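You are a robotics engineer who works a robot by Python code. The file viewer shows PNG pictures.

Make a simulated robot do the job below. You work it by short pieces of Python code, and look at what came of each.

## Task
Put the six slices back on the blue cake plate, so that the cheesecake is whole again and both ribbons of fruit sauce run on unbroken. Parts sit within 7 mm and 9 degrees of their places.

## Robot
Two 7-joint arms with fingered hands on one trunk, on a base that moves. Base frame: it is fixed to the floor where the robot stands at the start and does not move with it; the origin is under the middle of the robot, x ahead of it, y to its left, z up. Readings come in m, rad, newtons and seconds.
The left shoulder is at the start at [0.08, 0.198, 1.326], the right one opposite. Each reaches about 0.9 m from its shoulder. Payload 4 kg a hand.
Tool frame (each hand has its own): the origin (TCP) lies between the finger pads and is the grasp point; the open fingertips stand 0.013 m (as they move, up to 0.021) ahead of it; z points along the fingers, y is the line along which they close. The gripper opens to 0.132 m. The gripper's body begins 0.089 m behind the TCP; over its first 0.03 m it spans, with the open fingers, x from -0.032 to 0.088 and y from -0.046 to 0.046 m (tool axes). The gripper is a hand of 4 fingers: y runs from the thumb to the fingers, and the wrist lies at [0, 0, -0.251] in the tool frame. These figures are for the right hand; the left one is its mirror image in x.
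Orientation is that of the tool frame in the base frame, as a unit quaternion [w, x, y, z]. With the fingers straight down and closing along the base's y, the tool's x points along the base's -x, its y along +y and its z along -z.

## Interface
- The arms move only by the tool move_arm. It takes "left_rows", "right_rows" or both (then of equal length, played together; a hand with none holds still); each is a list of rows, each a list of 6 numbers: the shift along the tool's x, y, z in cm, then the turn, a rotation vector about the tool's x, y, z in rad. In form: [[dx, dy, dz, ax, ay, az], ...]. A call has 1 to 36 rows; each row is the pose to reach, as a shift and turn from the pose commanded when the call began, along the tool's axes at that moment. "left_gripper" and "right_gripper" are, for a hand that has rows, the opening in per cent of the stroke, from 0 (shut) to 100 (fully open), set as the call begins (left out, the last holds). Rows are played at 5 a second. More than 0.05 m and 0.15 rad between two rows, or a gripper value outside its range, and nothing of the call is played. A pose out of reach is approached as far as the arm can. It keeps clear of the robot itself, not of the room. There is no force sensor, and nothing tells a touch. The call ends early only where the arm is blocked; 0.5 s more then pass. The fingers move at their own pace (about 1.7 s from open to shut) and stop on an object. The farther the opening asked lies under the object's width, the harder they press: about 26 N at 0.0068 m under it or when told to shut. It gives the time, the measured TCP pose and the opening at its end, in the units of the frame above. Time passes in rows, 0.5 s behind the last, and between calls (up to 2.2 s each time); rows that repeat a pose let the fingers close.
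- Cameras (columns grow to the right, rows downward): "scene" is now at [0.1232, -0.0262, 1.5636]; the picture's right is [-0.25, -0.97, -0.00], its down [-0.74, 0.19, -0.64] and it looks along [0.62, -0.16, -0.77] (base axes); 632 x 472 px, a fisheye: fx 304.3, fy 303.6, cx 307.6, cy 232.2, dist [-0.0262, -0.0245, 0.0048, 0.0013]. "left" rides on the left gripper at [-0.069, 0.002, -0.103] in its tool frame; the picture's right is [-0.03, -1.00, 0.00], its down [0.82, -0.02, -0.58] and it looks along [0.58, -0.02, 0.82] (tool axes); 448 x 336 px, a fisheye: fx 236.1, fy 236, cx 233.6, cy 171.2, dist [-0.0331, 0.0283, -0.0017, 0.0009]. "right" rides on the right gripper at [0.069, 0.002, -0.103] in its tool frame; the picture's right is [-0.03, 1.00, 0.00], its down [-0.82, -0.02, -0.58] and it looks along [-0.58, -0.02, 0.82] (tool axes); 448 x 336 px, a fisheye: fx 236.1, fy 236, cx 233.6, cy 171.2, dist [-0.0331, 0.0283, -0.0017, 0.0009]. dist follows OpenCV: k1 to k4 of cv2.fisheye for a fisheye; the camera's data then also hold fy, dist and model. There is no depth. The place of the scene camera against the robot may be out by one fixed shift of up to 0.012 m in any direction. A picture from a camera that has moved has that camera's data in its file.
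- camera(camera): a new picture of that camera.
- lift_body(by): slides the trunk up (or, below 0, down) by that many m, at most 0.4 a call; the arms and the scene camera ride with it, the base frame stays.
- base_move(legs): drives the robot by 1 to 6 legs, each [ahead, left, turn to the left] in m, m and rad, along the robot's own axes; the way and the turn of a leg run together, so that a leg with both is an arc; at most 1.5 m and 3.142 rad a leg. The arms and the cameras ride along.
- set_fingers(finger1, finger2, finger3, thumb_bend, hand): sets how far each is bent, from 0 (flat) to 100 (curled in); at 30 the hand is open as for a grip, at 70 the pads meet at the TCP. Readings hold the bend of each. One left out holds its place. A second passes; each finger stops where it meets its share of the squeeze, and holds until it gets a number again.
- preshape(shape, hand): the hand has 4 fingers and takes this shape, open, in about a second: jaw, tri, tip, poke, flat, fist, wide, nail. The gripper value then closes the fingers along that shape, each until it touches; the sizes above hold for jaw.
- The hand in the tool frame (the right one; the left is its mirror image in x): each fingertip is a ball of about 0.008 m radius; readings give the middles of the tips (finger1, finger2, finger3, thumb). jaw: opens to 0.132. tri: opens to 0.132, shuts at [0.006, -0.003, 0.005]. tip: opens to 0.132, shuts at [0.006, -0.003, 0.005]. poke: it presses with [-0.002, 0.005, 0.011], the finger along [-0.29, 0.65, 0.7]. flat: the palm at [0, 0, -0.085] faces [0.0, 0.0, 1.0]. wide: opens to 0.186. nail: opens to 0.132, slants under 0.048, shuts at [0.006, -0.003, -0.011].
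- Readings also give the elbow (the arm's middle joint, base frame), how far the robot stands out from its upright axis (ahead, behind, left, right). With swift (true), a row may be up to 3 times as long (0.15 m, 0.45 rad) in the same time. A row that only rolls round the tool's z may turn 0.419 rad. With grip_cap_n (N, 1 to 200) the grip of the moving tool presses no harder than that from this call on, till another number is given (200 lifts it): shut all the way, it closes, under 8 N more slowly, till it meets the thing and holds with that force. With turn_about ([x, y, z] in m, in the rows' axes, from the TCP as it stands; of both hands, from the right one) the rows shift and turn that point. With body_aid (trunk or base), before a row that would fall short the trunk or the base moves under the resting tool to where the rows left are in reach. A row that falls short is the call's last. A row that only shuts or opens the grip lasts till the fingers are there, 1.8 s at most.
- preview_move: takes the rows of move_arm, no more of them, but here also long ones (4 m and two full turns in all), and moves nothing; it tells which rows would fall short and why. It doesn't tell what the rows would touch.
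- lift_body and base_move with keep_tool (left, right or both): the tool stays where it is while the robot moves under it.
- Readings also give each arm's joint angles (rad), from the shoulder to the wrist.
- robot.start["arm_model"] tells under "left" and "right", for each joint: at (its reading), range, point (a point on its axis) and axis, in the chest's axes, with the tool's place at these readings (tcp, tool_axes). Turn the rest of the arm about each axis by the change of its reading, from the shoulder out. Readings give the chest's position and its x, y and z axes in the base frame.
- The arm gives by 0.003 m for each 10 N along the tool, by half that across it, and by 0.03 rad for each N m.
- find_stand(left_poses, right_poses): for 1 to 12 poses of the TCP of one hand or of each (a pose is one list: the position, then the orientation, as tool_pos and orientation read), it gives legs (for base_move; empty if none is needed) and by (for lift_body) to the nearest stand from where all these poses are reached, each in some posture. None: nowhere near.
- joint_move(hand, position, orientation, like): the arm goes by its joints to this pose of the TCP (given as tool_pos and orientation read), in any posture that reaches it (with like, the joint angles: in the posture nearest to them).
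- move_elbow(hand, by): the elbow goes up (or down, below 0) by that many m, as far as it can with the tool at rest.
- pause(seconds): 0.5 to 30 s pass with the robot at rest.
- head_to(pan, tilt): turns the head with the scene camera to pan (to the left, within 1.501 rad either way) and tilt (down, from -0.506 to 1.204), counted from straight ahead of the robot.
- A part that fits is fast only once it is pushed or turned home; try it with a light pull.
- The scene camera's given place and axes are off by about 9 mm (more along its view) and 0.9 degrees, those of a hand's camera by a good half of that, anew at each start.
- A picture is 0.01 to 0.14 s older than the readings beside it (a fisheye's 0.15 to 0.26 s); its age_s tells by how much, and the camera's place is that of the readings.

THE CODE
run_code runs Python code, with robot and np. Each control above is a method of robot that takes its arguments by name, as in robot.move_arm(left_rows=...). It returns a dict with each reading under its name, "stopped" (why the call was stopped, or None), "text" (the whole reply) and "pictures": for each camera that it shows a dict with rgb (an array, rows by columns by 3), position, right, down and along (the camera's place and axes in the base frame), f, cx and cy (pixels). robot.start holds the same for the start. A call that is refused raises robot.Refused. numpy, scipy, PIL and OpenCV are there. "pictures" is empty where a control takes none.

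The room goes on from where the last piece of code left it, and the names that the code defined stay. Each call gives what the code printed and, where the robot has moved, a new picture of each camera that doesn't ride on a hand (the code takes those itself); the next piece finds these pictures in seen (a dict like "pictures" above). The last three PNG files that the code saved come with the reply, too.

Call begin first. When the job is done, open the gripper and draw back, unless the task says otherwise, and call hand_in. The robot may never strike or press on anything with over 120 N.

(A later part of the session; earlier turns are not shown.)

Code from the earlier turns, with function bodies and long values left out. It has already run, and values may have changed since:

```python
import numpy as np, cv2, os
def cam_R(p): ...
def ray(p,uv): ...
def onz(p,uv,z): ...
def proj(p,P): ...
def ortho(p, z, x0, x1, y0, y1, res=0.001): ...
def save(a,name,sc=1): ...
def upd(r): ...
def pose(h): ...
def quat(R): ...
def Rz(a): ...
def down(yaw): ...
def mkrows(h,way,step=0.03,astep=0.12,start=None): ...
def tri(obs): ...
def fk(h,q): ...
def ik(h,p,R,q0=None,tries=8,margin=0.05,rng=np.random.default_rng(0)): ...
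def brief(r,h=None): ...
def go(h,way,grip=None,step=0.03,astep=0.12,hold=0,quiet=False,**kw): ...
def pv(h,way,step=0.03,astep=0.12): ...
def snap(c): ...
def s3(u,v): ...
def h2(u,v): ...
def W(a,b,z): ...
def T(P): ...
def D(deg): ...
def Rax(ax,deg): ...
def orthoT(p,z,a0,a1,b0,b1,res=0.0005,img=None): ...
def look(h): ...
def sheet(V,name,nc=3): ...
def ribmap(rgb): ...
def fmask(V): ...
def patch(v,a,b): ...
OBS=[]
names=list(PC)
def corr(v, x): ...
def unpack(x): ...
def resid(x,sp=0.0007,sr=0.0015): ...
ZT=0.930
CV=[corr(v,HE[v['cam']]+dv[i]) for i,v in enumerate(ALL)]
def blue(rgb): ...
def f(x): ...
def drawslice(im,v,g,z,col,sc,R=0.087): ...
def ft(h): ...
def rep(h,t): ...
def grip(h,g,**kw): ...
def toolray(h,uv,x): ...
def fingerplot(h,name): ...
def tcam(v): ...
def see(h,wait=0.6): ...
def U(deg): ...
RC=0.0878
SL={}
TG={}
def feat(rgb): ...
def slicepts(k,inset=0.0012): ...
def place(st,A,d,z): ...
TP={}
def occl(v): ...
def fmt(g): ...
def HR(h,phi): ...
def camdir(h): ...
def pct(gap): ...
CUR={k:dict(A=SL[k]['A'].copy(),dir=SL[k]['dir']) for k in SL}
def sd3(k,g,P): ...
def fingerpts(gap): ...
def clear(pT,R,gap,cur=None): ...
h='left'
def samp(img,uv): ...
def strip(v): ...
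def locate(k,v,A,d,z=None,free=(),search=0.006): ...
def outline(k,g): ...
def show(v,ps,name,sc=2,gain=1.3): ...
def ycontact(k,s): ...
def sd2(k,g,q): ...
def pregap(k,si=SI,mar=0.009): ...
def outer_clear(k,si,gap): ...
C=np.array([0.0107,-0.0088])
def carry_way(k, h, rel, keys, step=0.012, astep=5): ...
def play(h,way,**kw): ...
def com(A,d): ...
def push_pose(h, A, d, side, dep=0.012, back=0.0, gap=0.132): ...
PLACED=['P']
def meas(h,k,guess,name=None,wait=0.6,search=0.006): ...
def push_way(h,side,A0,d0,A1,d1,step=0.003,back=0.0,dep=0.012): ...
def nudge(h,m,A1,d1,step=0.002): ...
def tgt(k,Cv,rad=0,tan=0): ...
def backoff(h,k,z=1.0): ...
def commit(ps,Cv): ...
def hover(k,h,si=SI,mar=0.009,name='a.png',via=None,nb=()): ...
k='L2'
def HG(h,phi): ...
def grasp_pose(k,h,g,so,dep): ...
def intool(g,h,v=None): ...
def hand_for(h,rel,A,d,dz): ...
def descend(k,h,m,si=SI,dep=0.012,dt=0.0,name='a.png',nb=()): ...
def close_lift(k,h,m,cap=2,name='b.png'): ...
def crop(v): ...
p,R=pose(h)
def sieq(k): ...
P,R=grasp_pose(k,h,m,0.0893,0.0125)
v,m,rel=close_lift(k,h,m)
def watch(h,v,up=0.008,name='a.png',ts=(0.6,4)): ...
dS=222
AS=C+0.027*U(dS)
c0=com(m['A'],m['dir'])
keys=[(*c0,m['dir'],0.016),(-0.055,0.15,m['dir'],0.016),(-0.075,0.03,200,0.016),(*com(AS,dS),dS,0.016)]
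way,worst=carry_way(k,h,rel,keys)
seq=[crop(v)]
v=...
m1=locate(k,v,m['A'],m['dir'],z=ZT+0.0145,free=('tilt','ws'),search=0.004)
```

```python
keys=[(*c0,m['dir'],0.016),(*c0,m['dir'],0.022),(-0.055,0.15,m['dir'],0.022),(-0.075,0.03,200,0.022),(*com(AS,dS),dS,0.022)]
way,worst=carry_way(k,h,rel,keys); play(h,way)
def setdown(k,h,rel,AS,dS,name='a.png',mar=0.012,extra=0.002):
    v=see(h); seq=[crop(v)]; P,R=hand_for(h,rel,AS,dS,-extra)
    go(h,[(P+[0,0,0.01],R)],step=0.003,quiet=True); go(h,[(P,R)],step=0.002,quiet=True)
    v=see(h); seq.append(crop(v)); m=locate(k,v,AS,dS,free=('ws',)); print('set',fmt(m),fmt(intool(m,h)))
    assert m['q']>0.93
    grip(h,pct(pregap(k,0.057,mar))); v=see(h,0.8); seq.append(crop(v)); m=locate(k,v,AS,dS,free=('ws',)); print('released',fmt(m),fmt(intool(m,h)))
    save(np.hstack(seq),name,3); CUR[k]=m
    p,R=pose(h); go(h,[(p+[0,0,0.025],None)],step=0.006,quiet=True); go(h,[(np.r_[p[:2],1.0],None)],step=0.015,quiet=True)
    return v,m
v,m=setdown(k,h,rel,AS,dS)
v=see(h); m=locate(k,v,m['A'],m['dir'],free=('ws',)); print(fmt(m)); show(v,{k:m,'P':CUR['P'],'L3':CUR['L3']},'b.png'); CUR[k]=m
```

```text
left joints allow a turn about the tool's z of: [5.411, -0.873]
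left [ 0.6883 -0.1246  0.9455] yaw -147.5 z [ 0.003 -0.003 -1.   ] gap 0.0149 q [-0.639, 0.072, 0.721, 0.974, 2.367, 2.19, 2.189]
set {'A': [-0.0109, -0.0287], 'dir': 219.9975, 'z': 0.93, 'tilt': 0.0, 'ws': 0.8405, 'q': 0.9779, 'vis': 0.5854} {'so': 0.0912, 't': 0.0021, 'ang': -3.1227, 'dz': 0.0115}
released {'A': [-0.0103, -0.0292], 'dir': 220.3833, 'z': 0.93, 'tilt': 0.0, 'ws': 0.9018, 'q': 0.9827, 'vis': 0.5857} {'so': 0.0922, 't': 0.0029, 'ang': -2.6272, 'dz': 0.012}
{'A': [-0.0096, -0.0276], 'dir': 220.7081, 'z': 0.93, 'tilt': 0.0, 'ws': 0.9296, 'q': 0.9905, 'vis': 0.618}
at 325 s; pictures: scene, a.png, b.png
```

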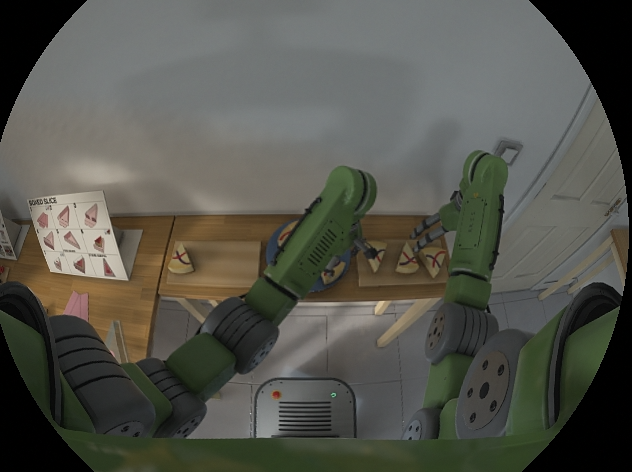

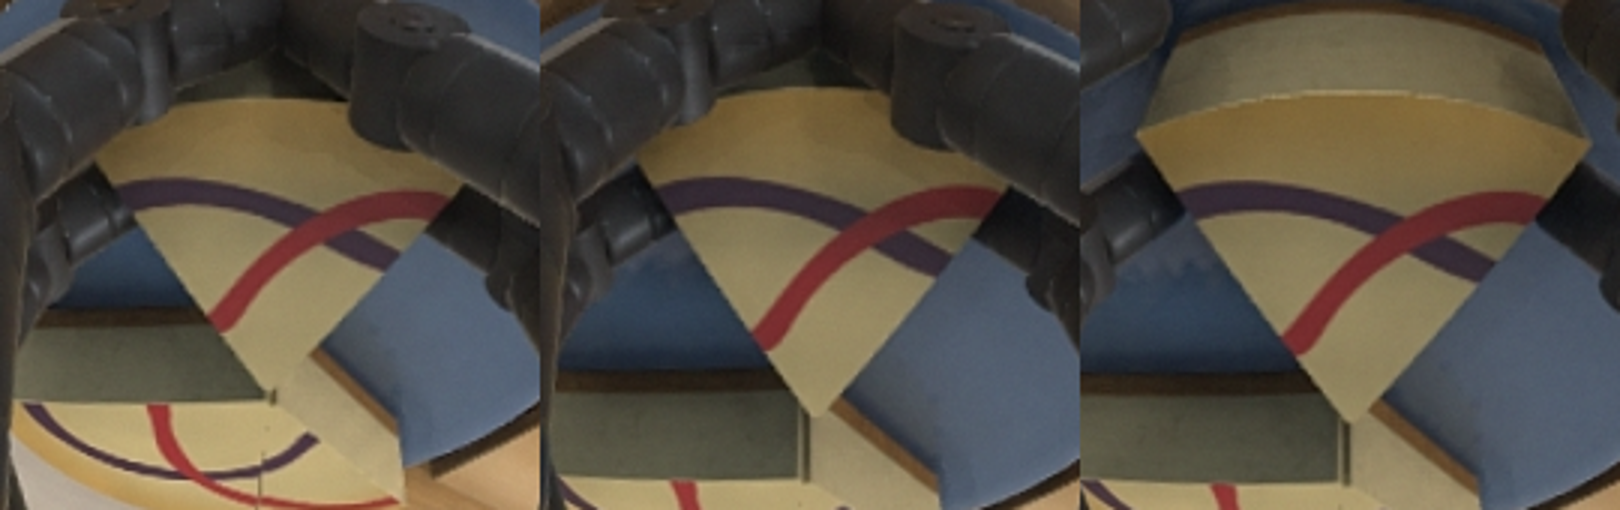

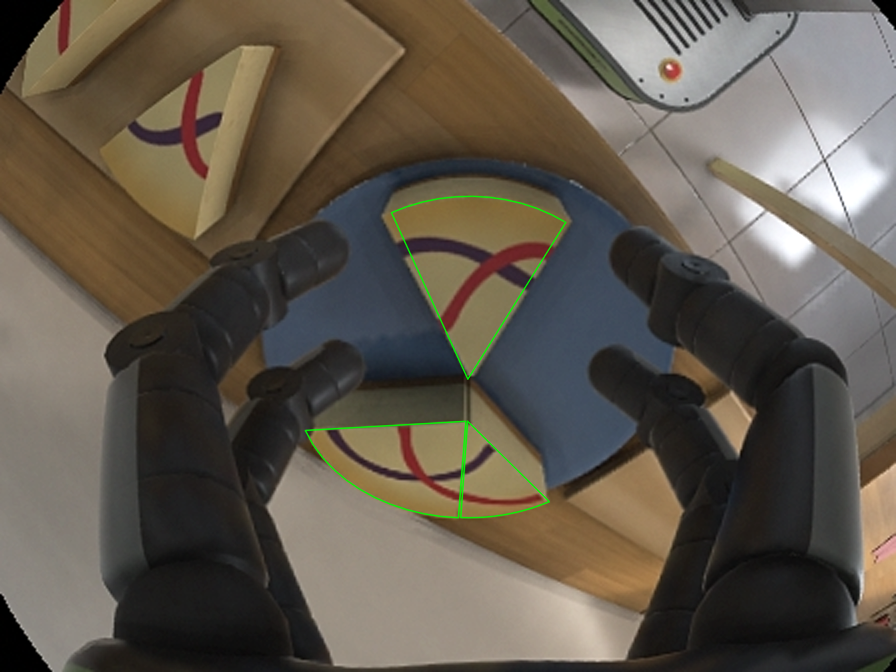

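```python
def feat(rgb):
    f=cv2.GaussianBlur(rgb.astype(np.float32),(0,0),0.7)+3
    red=np.clip((f[...,0]/f[...,1]-1.35)/0.8,0,1)
    loc=cv2.morphologyEx(f[...,1],cv2.MORPH_CLOSE,cv2.getStructuringElement(cv2.MORPH_ELLIPSE,(27,27)))
    dark=np.clip((1-f[...,1]/loc-0.12)/0.45,0,1)
    return np.dstack([0.7*red,dark]).astype(np.float32)
def occl(v):
    r=cv2.GaussianBlur(v['rgb'].astype(np.float32),(0,0),0.8)
    m=((r.max(2)-r.min(2)<12)&(r.max(2)<130)&((r[...,0]+r[...,2])/2-r[...,1]<4)).astype(np.uint8); m=cv2.morphologyEx(m,cv2.MORPH_OPEN,np.ones((7,7),np.uint8))
    return cv2.dilate(m,np.ones((7,7),np.uint8)).astype(np.float32)[...,None]
for kk in names:
    st=slicepts(kk); vs=sorted(set(o[0] for o in OBS if o[1]==kk)); P=place(st,SL[kk]['A'],SL[kk]['dir'],ZT)
    TP[kk]=(st,np.median([samp(feat(CV[i]['rgb']),proj(CV[i],P)) for i in vs],0),TP[kk][2])
for kk in('L2','P','L3'): print(kk,fmt(locate(kk,v,CUR[kk]['A'],CUR[kk]['dir'],free=('ws',))))
go('left',[(W(-0.04,0.0,1.04),HR('left',200)),(W(-0.04,0.27,1.04),HR('left',186))],quiet=True,grip=pct(0.065),grip_cap_n=20)
h='right'; SI=0.0535
v,m=hover(k,h,si=SI,mar=0.012,via=[(W(-0.06,-0.2,1.03),HR(h,200))],nb=('P','L3'))
```

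```text
L2 {'A': [-0.0101, -0.0264], 'dir': 222.4193, 'z': 0.93, 'tilt': 0.0, 'ws': 0.9837, 'q': 0.9925, 'vis': 1.0}
P {'A': [0.0111, -0.0092], 'dir': 0.1379, 'z': 0.93, 'tilt': 0.0, 'ws': 1.002, 'q': 0.9957, 'vis': 1.0}
L3 {'A': [0.0101, -0.0081], 'dir': 59.2434, 'z': 0.93, 'tilt': 0.0, 'ws': 0.984, 'q': 0.9886, 'vis': 1.0}
seen {'A': [-0.0103, -0.026], 'dir': 222.4833, 'z': 0.93, 'tilt': 0.0, 'ws': 0.9815, 'q': 0.9909, 'vis': 1.0} shift [-0.0006  0.0016] {'so': 0.0906, 't': 0.0006, 'ang': 1.3936, 'dz': -0.0342}
P {'A': [0.0105, -0.0089], 'dir': 0.2539, 'z': 0.93, 'tilt': 0.0, 'ws': 1.0, 'q': 0.9945, 'vis': 1.0} [-0.0005  0.0003]
L3 {'A': [0.0096, -0.008], 'dir': 59.2899, 'z': 0.93, 'tilt': 0.0, 'ws': 0.98, 'q': 0.9765, 'vis': 1.0} [-0.0008  0.0006]
clear {'L2': 1.9, 'wall_a': 0.006}
at 334 s; pictures: scene, a.png
```

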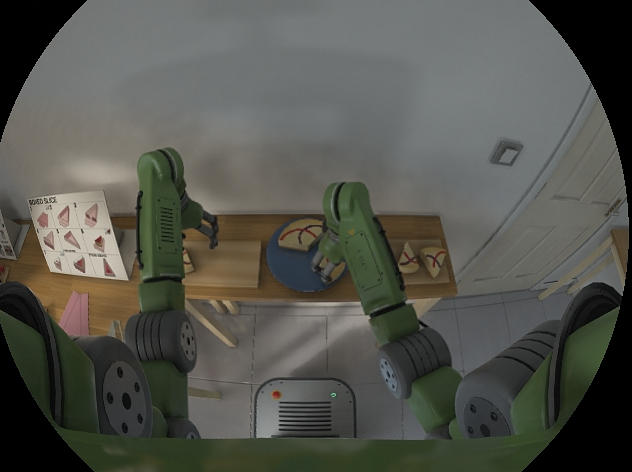

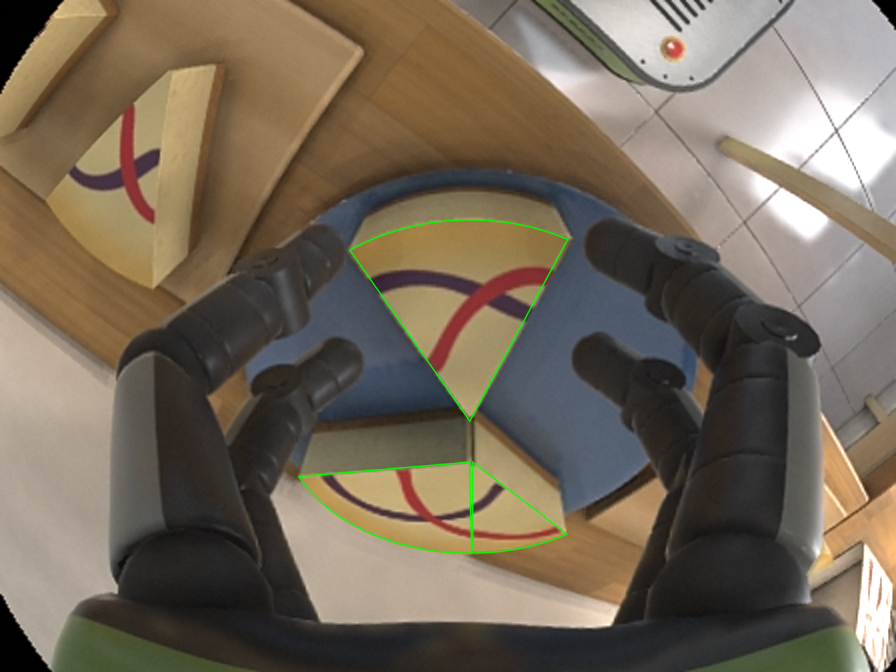

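```python
CUR[k]=m
v,m=descend(k,h,m,si=SI+0.0005)
v,m,rel=close_lift(k,h,m,cap=3)
dS=290; AS=C+0.035*U(dS); c0=com(m['A'],m['dir'])
keys=[(*c0,m['dir'],0.008),(*c0,m['dir'],0.014)]+[(*com(C+0.035*U(d),d),d,0.014) for d in(240,265,dS)]
way,worst=carry_way(k,h,rel,keys); print(len(way),worst,carry_way(k,h,rel,[keys[-1],(*keys[-1][:3],-0.002)])[1])
print(robot.preview_move(right_rows=mkrows(h,way[3::4]+[way[-1]],1,1))['text'])
```

```text
down {'A': [-0.0102, -0.0273], 'dir': 222.3791, 'z': 0.93, 'tilt': 0.0, 'ws': 0.9799, 'q': 0.9877, 'vis': 0.9893} {'so': 0.0901, 't': 0.0007, 'ang': -0.3782, 'dz': 0.007}
grip [ 0.0084  0.0326 -0.0329 -0.0044] {'A': [-0.0096, -0.025], 'dir': 223.3537, 'z': 0.93, 'tilt': 0.0, 'ws': 0.9444, 'q': 0.9845, 'vis': 0.9882} {'so': 0.0923, 't': -0.0006, 'ang': 0.5964, 'dz': 0.0073}
lift [ 0.0084  0.0323 -0.0317 -0.0044] {'A': [-0.01, -0.0243], 'dir': 223.094, 'z': 0.9375, 'tilt': 5.6165, 'ws': 0.8593, 'q': 0.9875, 'vis': 0.9989} {'so': 0.0917, 't': -0.0008, 'ang': 0.4466, 'dz': 0.0074}
15 {'wall_a': 0.128, 's_L3': 25.8, 's_P': 17.4, 'R1': 17.4, 'P': 7.7} {'P': 6.5, 'R1': 14.9, 'wall_a': 0.128, 's_P': 17.4}
every row is in reach
right fingertips at the last pose, as now bent (base frame): [[0.786, -0.198, 0.933], [0.757, -0.166, 0.933], [0.82, -0.156, 0.933], [0.798, -0.197, 0.933]]
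at 344 s; pictures: scene, a.png, b.png
```

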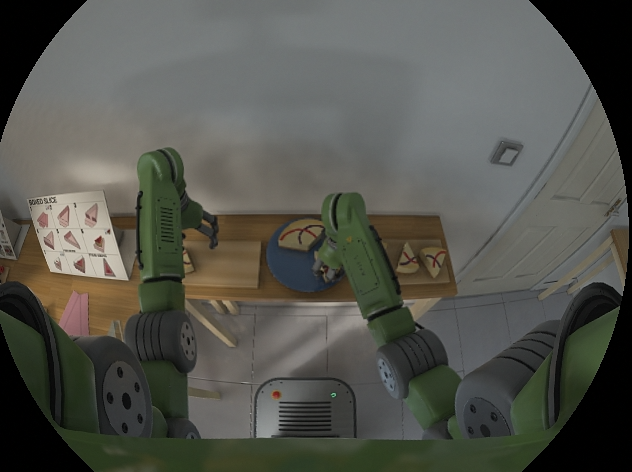

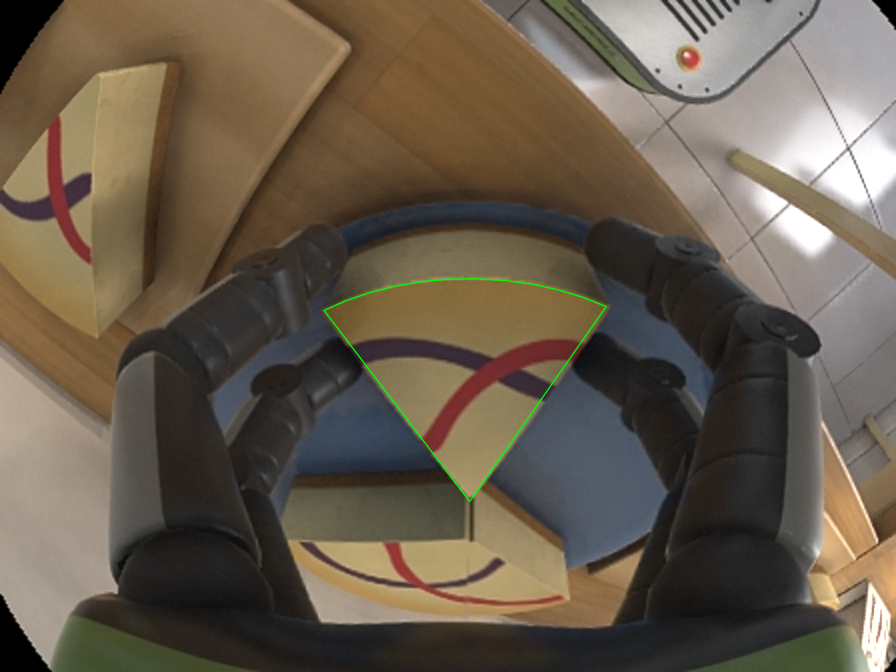

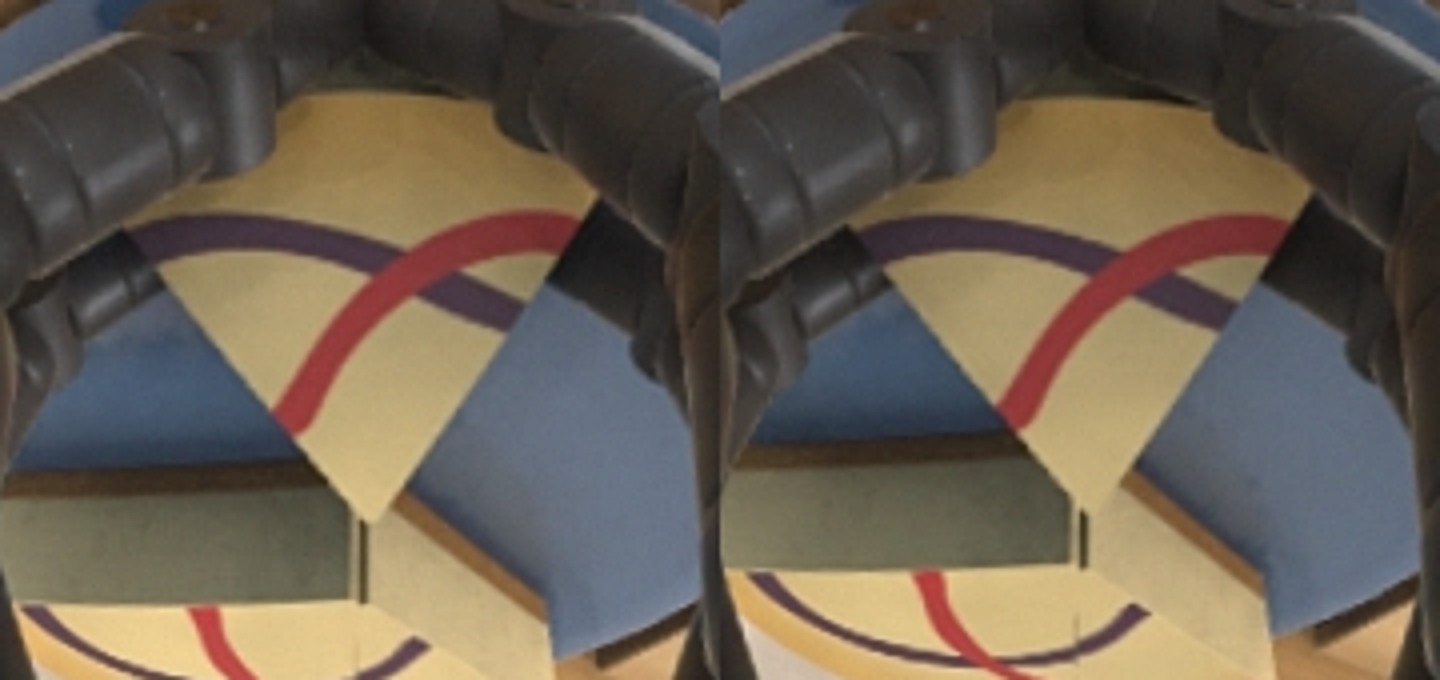

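```python
play(h,way)
v,m=setdown(k,h,rel,AS,dS,extra=0.001)
def prepush(k,h,side,name='b.png'):
    m=CUR[k]; P,R=push_pose(h,m['A'],m['dir'],side,back=0.008); p,R0_=pose(h)
    mid=W(*(C+0.06*U(m['dir'])),1.0)
    go(h,[(mid,R0_),(np.r_[P[:2],1.0],R)],step=0.02,quiet=True); grip(h,100,grip_cap_n=4)
    go(h,[(P+[0,0,0.04],R)],step=0.012,quiet=True)
    v,m,Cv,ps=meas(h,k,m,name,wait=1.0); CUR[k]=m
    P,R=push_pose(h,m['A'],m['dir'],side,back=0.008); Pe,Re=push_pose(h,C,TG[k],side)
    print('start',clear(T(P),R,0.132),'end',clear(T(Pe),Re,0.132,{kk:CUR[kk] for kk in CUR if kk!=k}))
    return v,m,Cv,ps
side=-1; v,m,Cv,ps=prepush(k,h,side)
```

```text
right joints allow a turn about the tool's z of: [3.84, -2.269]
right [ 0.7917 -0.1802  0.9376] yaw 98.9 z [-0.002  0.001 -1.   ] gap 0.0137 q [-0.166, 0.117, 0.998, 0.463, 2.522, 1.92, -0.794]
set {'A': [0.0215, -0.0387], 'dir': 290.2325, 'z': 0.93, 'tilt': 0.0, 'ws': 0.9832, 'q': 0.9549, 'vis': 0.9804} {'so': 0.0948, 't': -0.0008, 'ang': 0.7111, 'dz': 0.0062}
released {'A': [0.0214, -0.0397], 'dir': 290.2827, 'z': 0.93, 'tilt': 0.0, 'ws': 0.9929, 'q': 0.9565, 'vis': 0.9692} {'so': 0.0945, 't': -0.0007, 'ang': 0.9229, 'dz': 0.0093}
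  L2: rad 32.0 tan -4.0 ang -4.8 q 0.995 vis 0.99;  P: rad 0.3 tan -0.4 ang -0.2 q 0.998 vis 0.97;  L3: rad 0.2 tan 0.7 ang -0.6 q 0.995 vis 0.86; Cv [ 0.0096 -0.0086]
start {'L2': 7.9, 'L3': 10.8, 'P': 11.5, 'R1': 22.3, 'wall_a': 0.086} end {'L3': 16.0, 'P': 15.3, 'wall_a': 0.081}
at 362 s; pictures: scene, a.png, b.png
```

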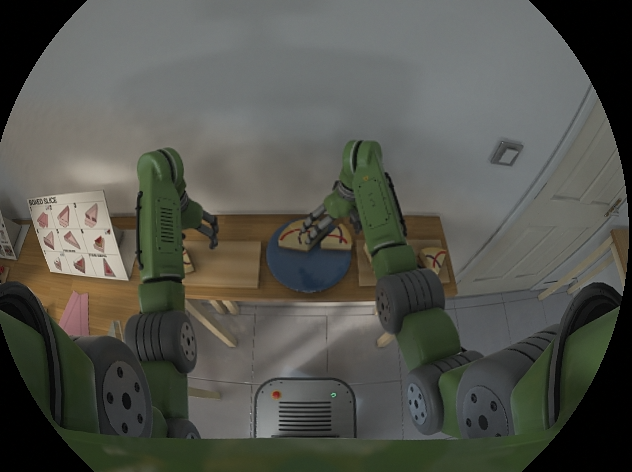

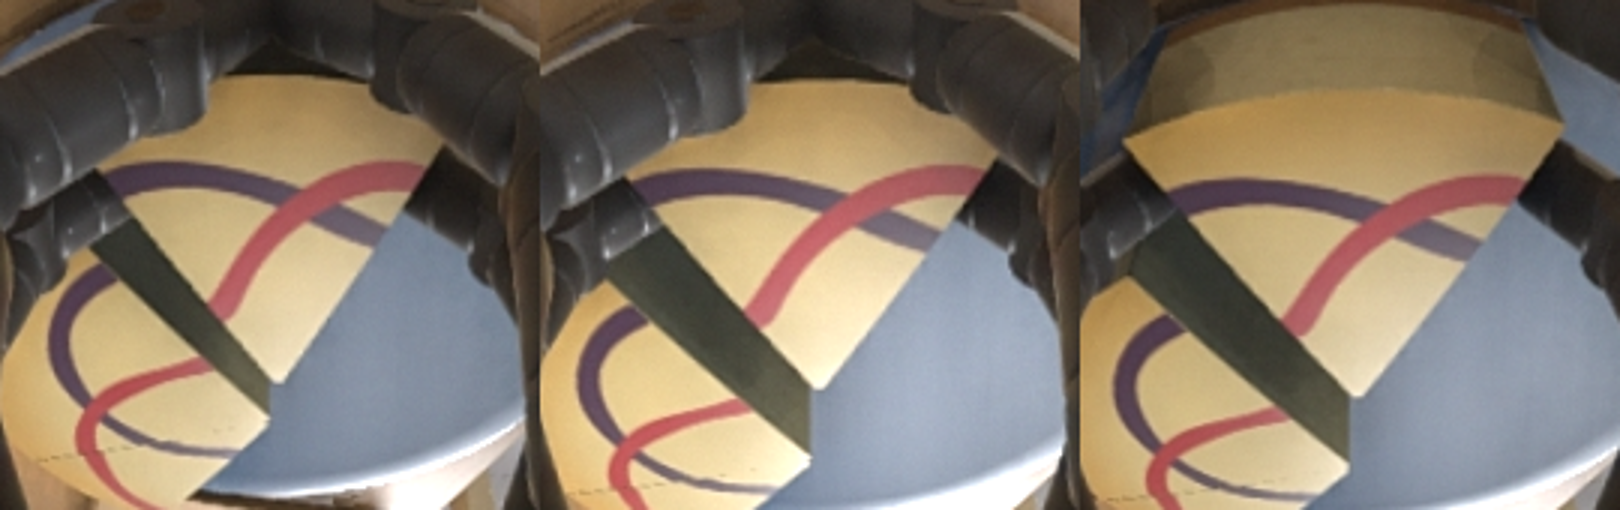

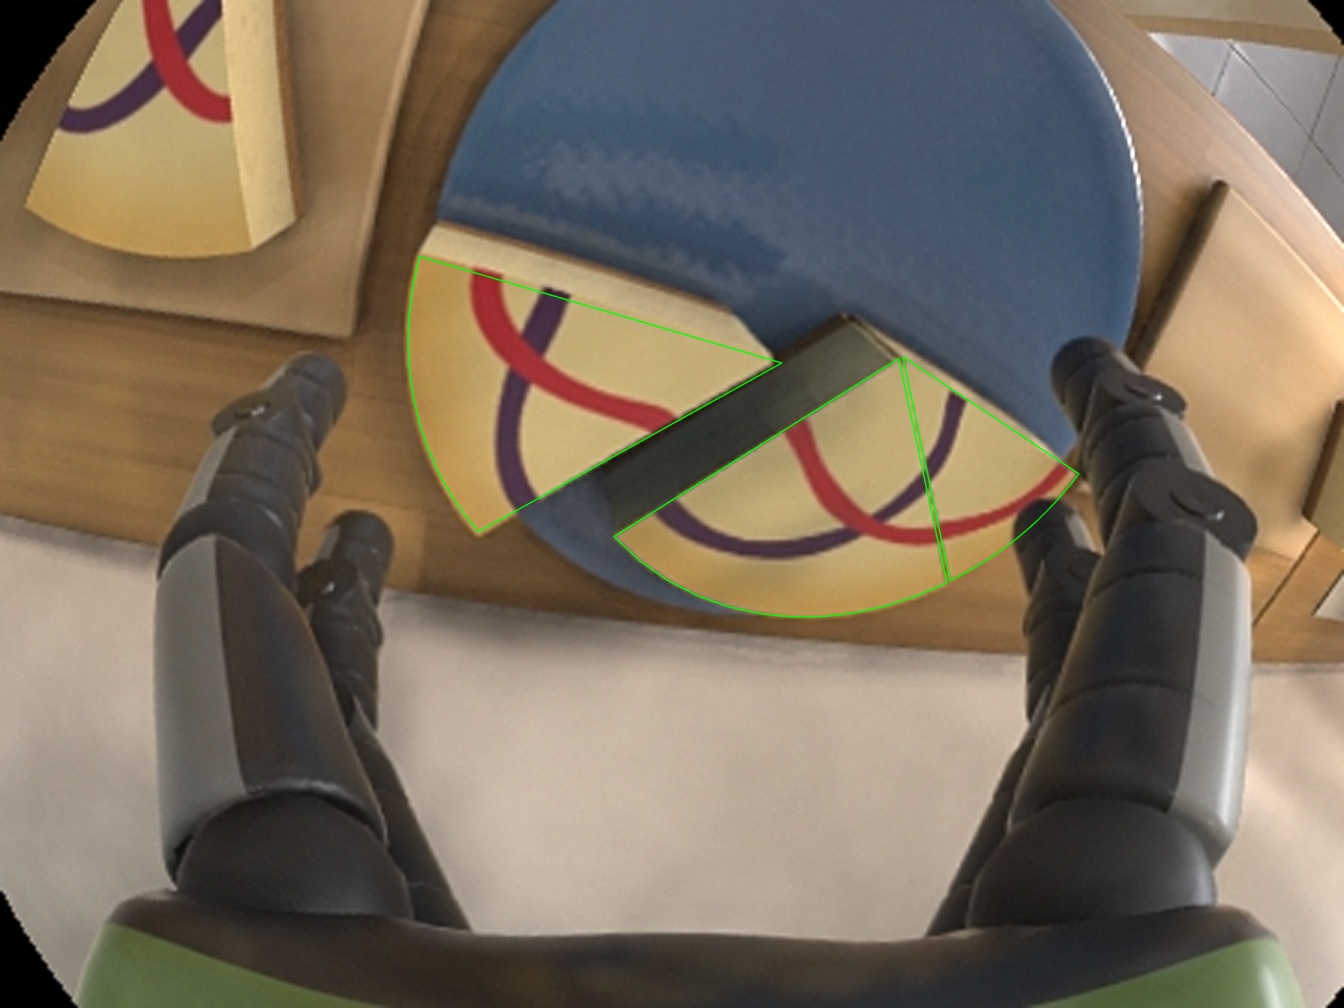

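```python
def pushin(k,h,side,m,tan=0.0,name='a.png',steps=(0.006,0.001)):
    P,R=push_pose(h,m['A'],m['dir'],side,back=0.008); go(h,[(P+[0,0,0.025],R),(P,R)],step=0.008,quiet=True)
    v,m,Cv,ps=meas(h,k,m); assert m['q']>0.93
    A1=tgt(k,Cv,0.014,tan); go(h,push_way(h,side,m['A'],m['dir'],A1,TG[k]),step=0.003,quiet=True)
    v,m,Cv,ps=meas(h,k,dict(A=A1,dir=TG[k]))
    for r_ in steps:
        assert m['q']>0.93 and abs((m['dir']-TG[k]+180)%360-180)<6
        g=nudge(h,m,tgt(k,Cv,r_,tan),TG[k]); v,m,Cv,ps=meas(h,k,g,name,search=0.004)
    return v,m,Cv,ps
v,m,Cv,ps=pushin(k,h,side,m,tan=-0.0003)
```

```text
L2: rad 32.0 tan -3.9 ang -4.7 q 0.992 vis 0.99;  P: rad 0.3 tan -0.4 ang -0.2 q 0.997 vis 0.98;  L3: rad 0.3 tan 2.9 ang -5.2 q 0.963 vis 0.34; Cv [ 0.0111 -0.008 ]
  L2: rad 14.8 tan -2.3 ang -2.0 q 0.992 vis 0.98;  P: rad 0.3 tan -0.4 ang -0.1 q 0.996 vis 0.99;  L3: rad -0.2 tan 1.6 ang -2.1 q 0.978 vis 0.82; Cv [ 0.0094 -0.0099]
  L2: rad 5.4 tan 0.7 ang -1.2 q 0.992 vis 1.00;  P: rad 0.3 tan -0.4 ang -0.3 q 0.995 vis 1.00;  L3: rad -0.2 tan 0.6 ang -0.7 q 0.990 vis 0.99; Cv [ 0.009  -0.0092]
  L2: rad 1.3 tan -0.6 ang 0.3 q 0.992 vis 1.00;  P: rad 0.3 tan -0.4 ang -0.1 q 0.996 vis 1.00;  L3: rad 0.2 tan 0.6 ang -0.3 q 0.994 vis 1.00; Cv [ 0.0093 -0.0102]
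at 371 s; pictures: scene, a.png
```

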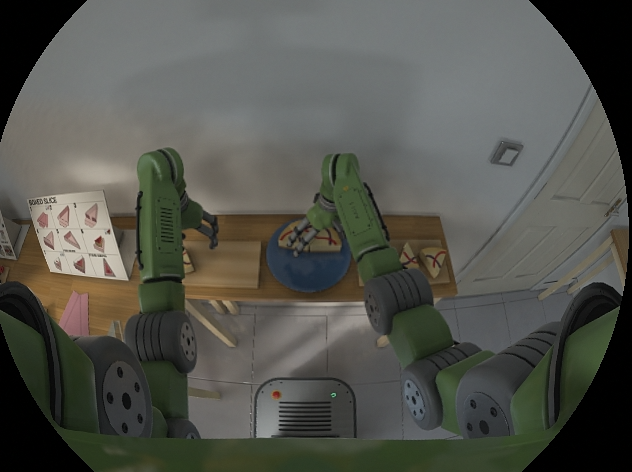

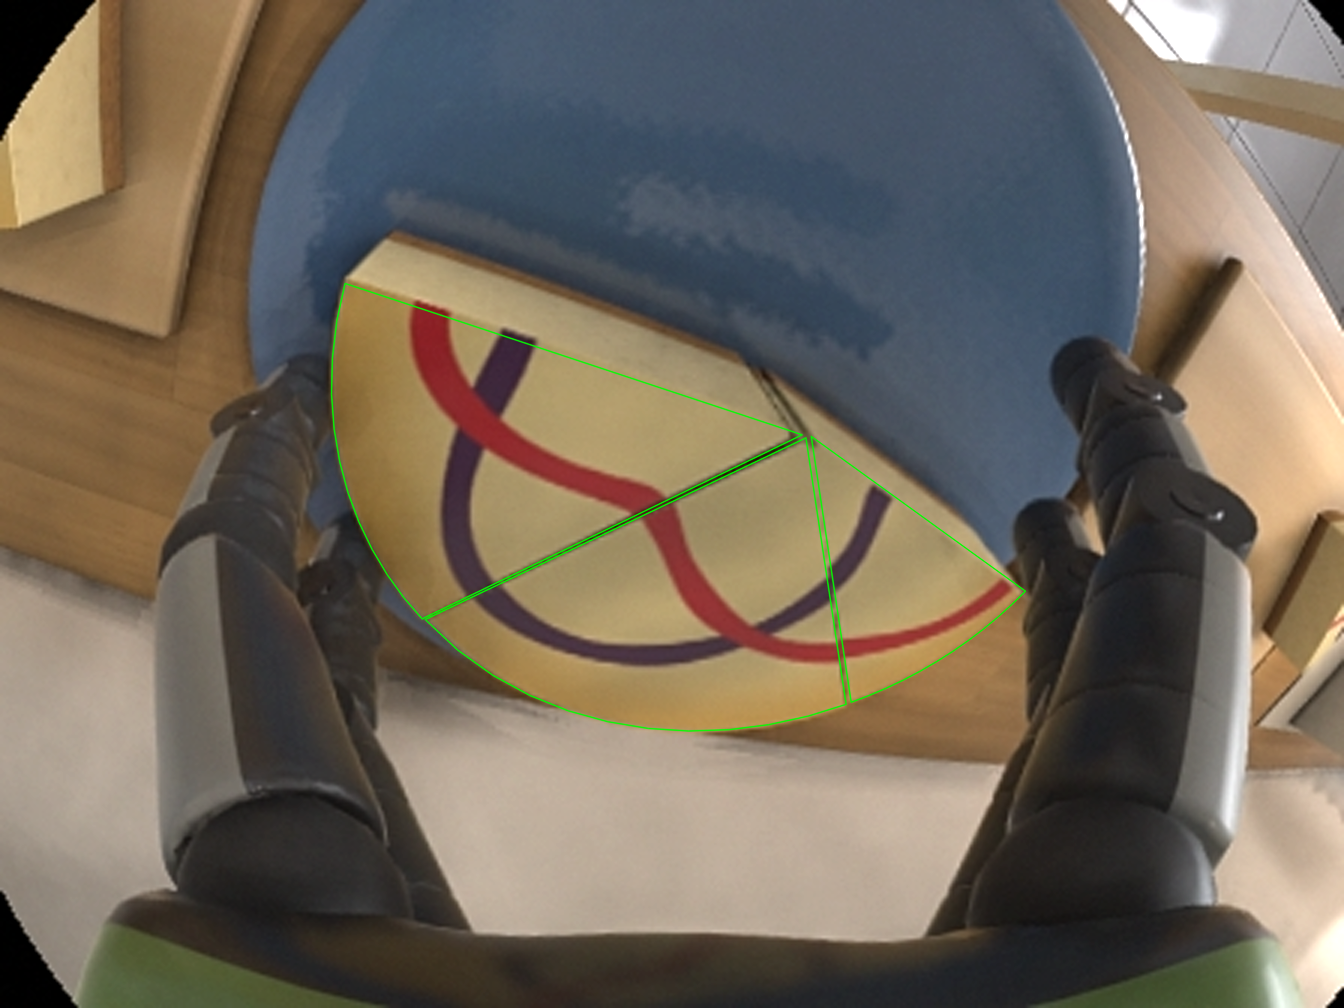

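```python
g=nudge(h,m,tgt(k,Cv,0.0002,-0.0002),TG[k]+0.2); v,m,Cv,ps=meas(h,k,g,search=0.002)
backoff(h,k); v,m,Cv,ps=meas(h,k,m,'a.png'); commit(ps,Cv); PLACED.append(k)
go(h,[(W(-0.02,-0.29,1.03),HR(h,180))],quiet=True)
v=see(h,1.0); ps={}
for kk in('R1','R2','R3'):
    ps[kk]=locate(kk,v,CUR[kk]['A'],CUR[kk]['dir']); print(kk,fmt(ps[kk]),(ps[kk]['A']-CUR[kk]['A']).round(4))
show(v,ps,'b.png')
for kk in('R1','R2','R3'):
    for si in(sieq(kk),sieq(kk)+0.002):
        for dep in(0.010,0.012):
            P,R=grasp_pose(kk,h,CUR[kk],si+0.036,dep); print(kk,round(si,4),dep,clear(T(P),R,pregap(kk,si,0.011)))
```

```text
L2: rad -0.1 tan -1.1 ang 0.4 q 0.993 vis 1.00;  P: rad 0.3 tan -0.4 ang -0.0 q 0.996 vis 1.00;  L3: rad 0.3 tan 0.6 ang -0.2 q 0.995 vis 1.00; Cv [ 0.0112 -0.0101]
  L2: rad 0.1 tan -1.2 ang 0.4 q 0.997 vis 1.00;  P: rad 0.3 tan -0.4 ang 0.0 q 0.998 vis 1.00;  L3: rad 0.4 tan 0.8 ang -0.3 q 0.995 vis 1.00; Cv [ 0.0115 -0.0087]
R1 {'A': [-0.0642, -0.1944], 'dir': 356.6473, 'z': 0.93, 'tilt': 0.0, 'ws': 1.0, 'q': 0.9991, 'vis': 1.0} [0.0007 0.0011]
R2 {'A': [0.0221, -0.2924], 'dir': 174.7709, 'z': 0.93, 'tilt': 0.0, 'ws': 1.0, 'q': 0.9986, 'vis': 1.0} [0.0006 0.0008]
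R3 {'A': [-0.0862, -0.369], 'dir': 356.637, 'z': 0.93, 'tilt': 0.0, 'ws': 1.0, 'q': 0.999, 'vis': 1.0} [0.0006 0.0005]
R1 0.0547 0.01 {'R1': 1.9, 'R2': 13.6, 'wall_a': 0.041}
R1 0.0547 0.012 {'R1': 1.9, 'R2': 12.5, 'wall_a': 0.041}
R1 0.0567 0.01 {'R1': 4.0, 'R2': 13.9, 'wall_a': 0.043}
R1 0.0567 0.012 {'R1': 4.0, 'R2': 12.9, 'wall_a': 0.043}
R2 0.0553 0.01 {'R1': 12.7, 'R2': 1.8, 'R3': -0.1, 'wall_a': -0.016}
R2 0.0553 0.012 {'R1': 11.5, 'R2': 1.8, 'R3': -1.0, 'wall_a': -0.016}
R2 0.0573 0.01 {'R1': 13.0, 'R2': 3.9, 'R3': 0.5, 'wall_a': -0.018}
R2 0.0573 0.012 {'R1': 11.8, 'R2': 3.9, 'R3': -0.4, 'wall_a': -0.018}
R3 0.0524 0.01 {'R2': 1.4, 'R3': 2.3, 'wall_a': 0.016}
R3 0.0524 0.012 {'R2': 0.5, 'R3': 2.3, 'wall_a': 0.016}
R3 0.0544 0.01 {'R2': 1.5, 'R3': 4.5, 'wall_a': 0.018}
R3 0.0544 0.012 {'R2': 0.5, 'R3': 4.5, 'wall_a': 0.018}
at 379 s; pictures: scene, a.png, b.png
```

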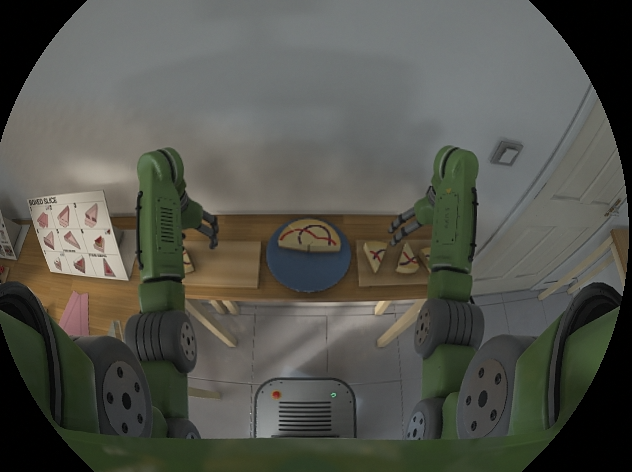

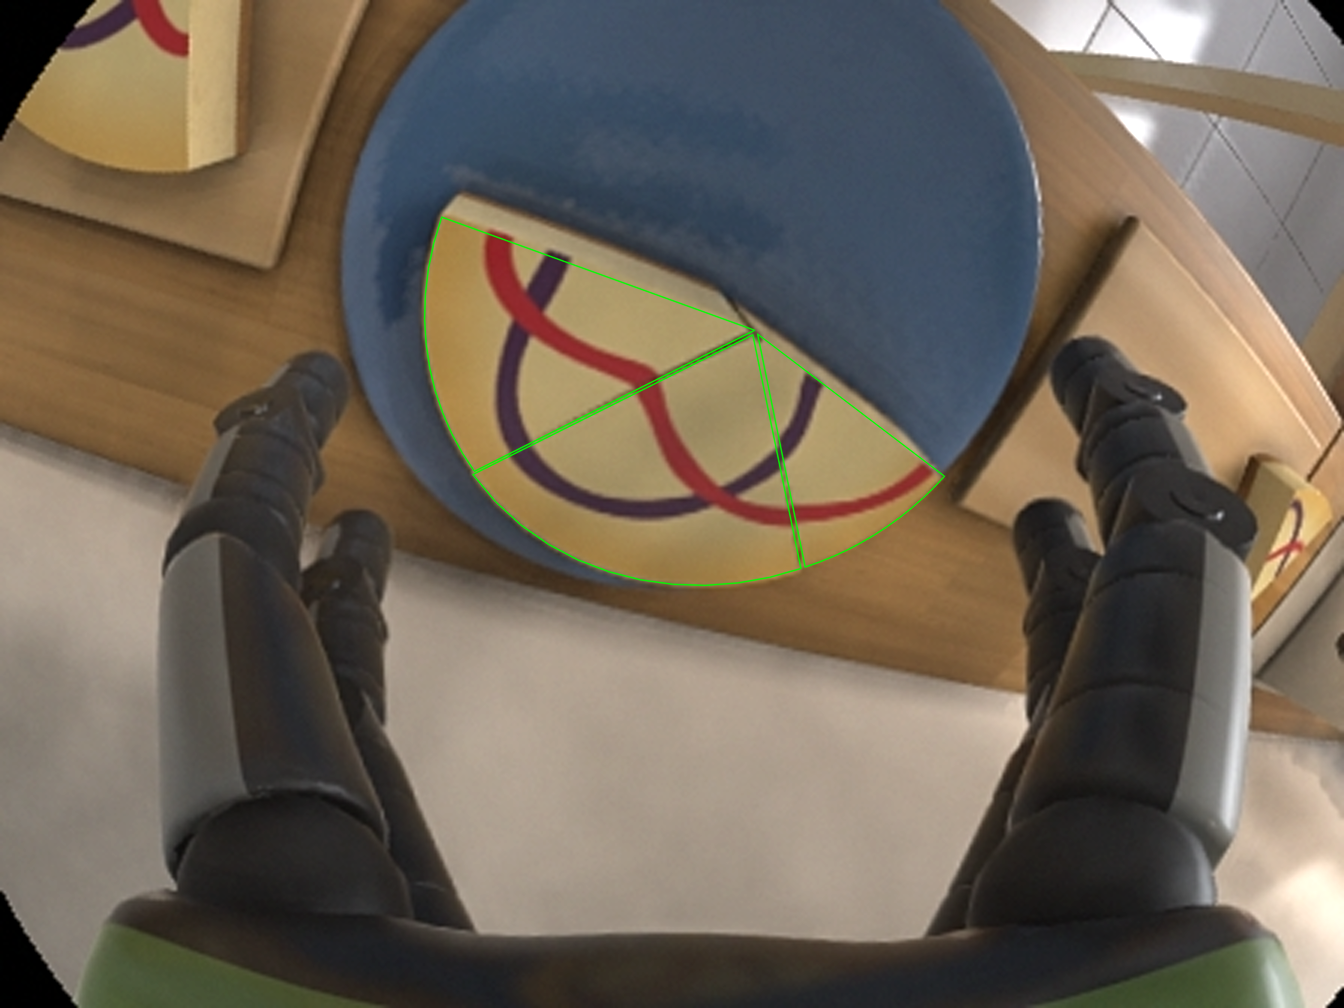

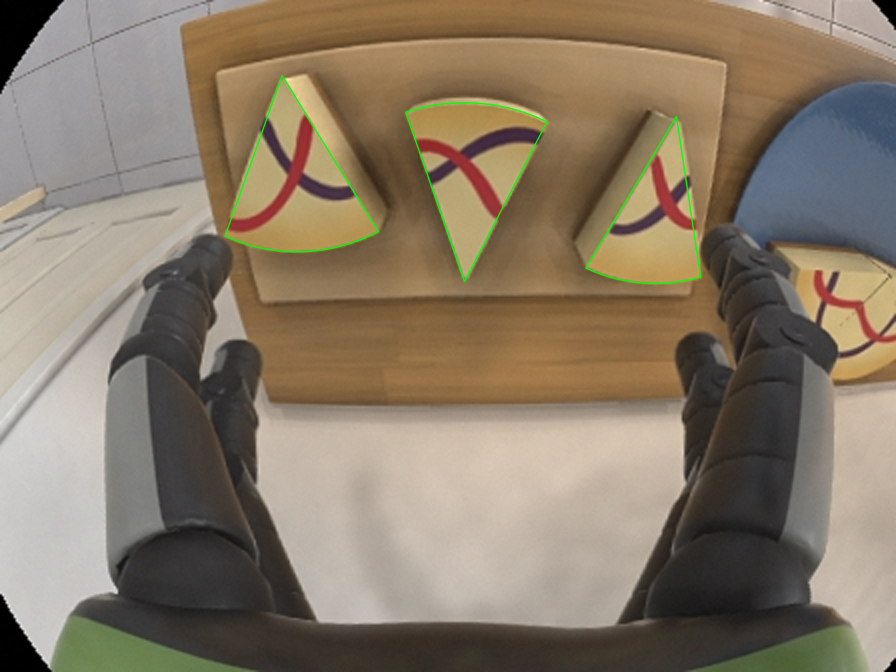

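```python
k='R2'; h='right'
v,m=hover(k,h,si=0.057,mar=0.009,nb=('R1','R3')); assert m['q']>0.96 and np.linalg.norm(m['A']-CUR[k]['A'])<0.005
CUR[k]=m
v,m=descend(k,h,m,si=0.057,dep=0.011,dt=-0.0018,nb=('R1','R3'))
for kk in('R3',): g=locate(kk,v,CUR[kk]['A'],CUR[kk]['dir']); print(kk,fmt(g),(g['A']-CUR[kk]['A']).round(4))
```

```text
seen {'A': [0.0223, -0.2931], 'dir': 174.6428, 'z': 0.93, 'tilt': 0.0, 'ws': 0.9967, 'q': 0.9969, 'vis': 1.0} shift [0.0007 0.0001] {'so': 0.093, 't': -0.0004, 'ang': -0.0857, 'dz': -0.0352}
R1 {'A': [-0.0629, -0.1934], 'dir': 354.4935, 'z': 0.93, 'tilt': 0.0, 'ws': 1.0, 'q': 0.995, 'vis': 0.0473} [0.002  0.0021]
R3 {'A': [-0.0863, -0.3694], 'dir': 356.4247, 'z': 0.93, 'tilt': 0.0, 'ws': 1.0, 'q': 0.9984, 'vis': 0.0769} [0.0005 0.0001]
clear {'R1': 11.7, 'R2': 3.2, 'R3': -0.0, 'wall_a': -0.017}
down {'A': [0.0197, -0.2923], 'dir': 174.6952, 'z': 0.93, 'tilt': 0.0, 'ws': 0.9954, 'q': 0.9936, 'vis': 0.997} {'so': 0.0924, 't': 0.0022, 'ang': -0.1627, 'dz': 0.0073}
R3 {'A': [-0.0935, -0.3692], 'dir': 351.2789, 'z': 0.93, 'tilt': 0.0, 'ws': 1.0, 'q': 0.9232, 'vis': 0.0899} [-0.0068  0.0003]
at 386 s; pictures: scene, a.png
```

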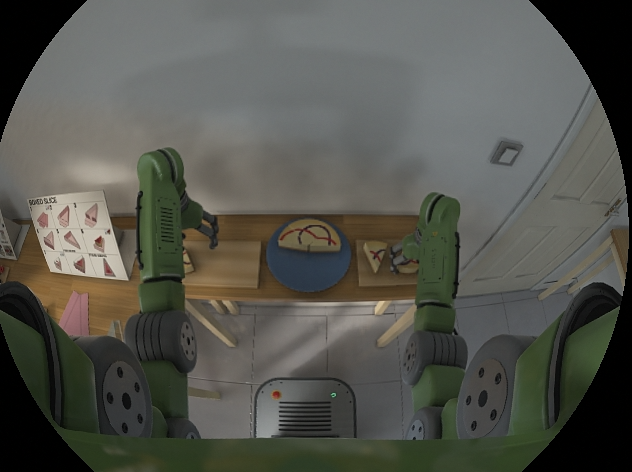

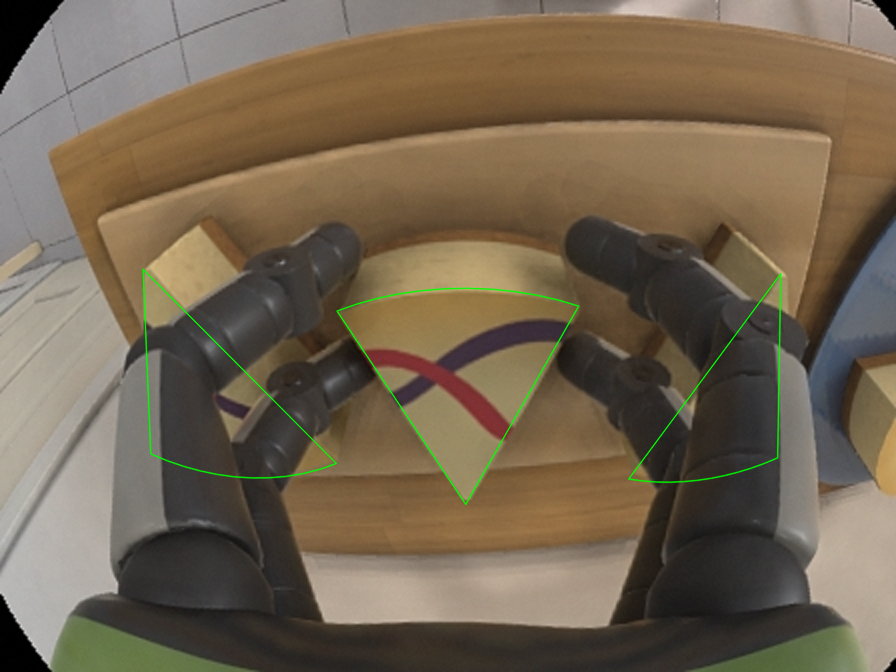

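```python
u=U(m['dir']); g=dict(m); g['A']=m['A']-0.0008*np.array([-u[1],u[0]])
P,R=grasp_pose(k,h,g,0.0903,0.0125); go(h,[(P,R)],step=0.002,quiet=True)
v,m,rel=close_lift(k,h,m,cap=3)
v=watch(h,v)
dS=TG[k]-2; AS=C+0.036*U(dS); c0=com(m['A'],m['dir'])
keys=[(*c0,m['dir'],0.016),(*c0,m['dir'],0.056),(-0.04,-0.12,215,0.056),(*com(AS,dS),dS,0.056),(*com(AS,dS),dS,0.016)]
way,worst=carry_way(k,h,rel,keys); print(len(way),worst,carry_way(k,h,rel,[keys[-1],(*keys[-1][:3],-0.002)])[1])
print(robot.preview_move(right_rows=mkrows(h,way[3::4]+[way[-1]],1,1))['text'])
```

```text
grip [ 0.0074  0.0274 -0.0274 -0.0054] {'A': [0.0242, -0.2931], 'dir': 173.666, 'z': 0.93, 'tilt': 0.0, 'ws': 0.9443, 'q': 0.9895, 'vis': 0.9879} {'so': 0.0932, 't': 0.001, 'ang': -0.7221, 'dz': 0.0059}
lift [ 0.0074  0.0277 -0.0258 -0.0054] {'A': [0.0233, -0.2933], 'dir': 173.7379, 'z': 0.9375, 'tilt': 3.7014, 'ws': 0.8794, 'q': 0.99, 'vis': 0.9932} {'so': 0.0923, 't': 0.001, 'ang': -0.6501, 'dz': 0.0067}
[ 0.0074  0.0277 -0.0258 -0.0054]
29 {'R1': 20.2, 'R3': 19.0, 'wall_a': 0.049, 's_R1': 17.0, 's_L2': 12.8, 'L2': 4.0} {'L2': 2.8, 'R1': 11.6, 'wall_a': 0.049, 's_L2': 12.8}
every row is in reach
right fingertips at the last pose, as now bent (base frame): [[0.699, -0.177, 0.935], [0.702, -0.137, 0.935], [0.747, -0.164, 0.935], [0.71, -0.185, 0.935]]
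at 398 s; pictures: scene, b.png, a.png
```

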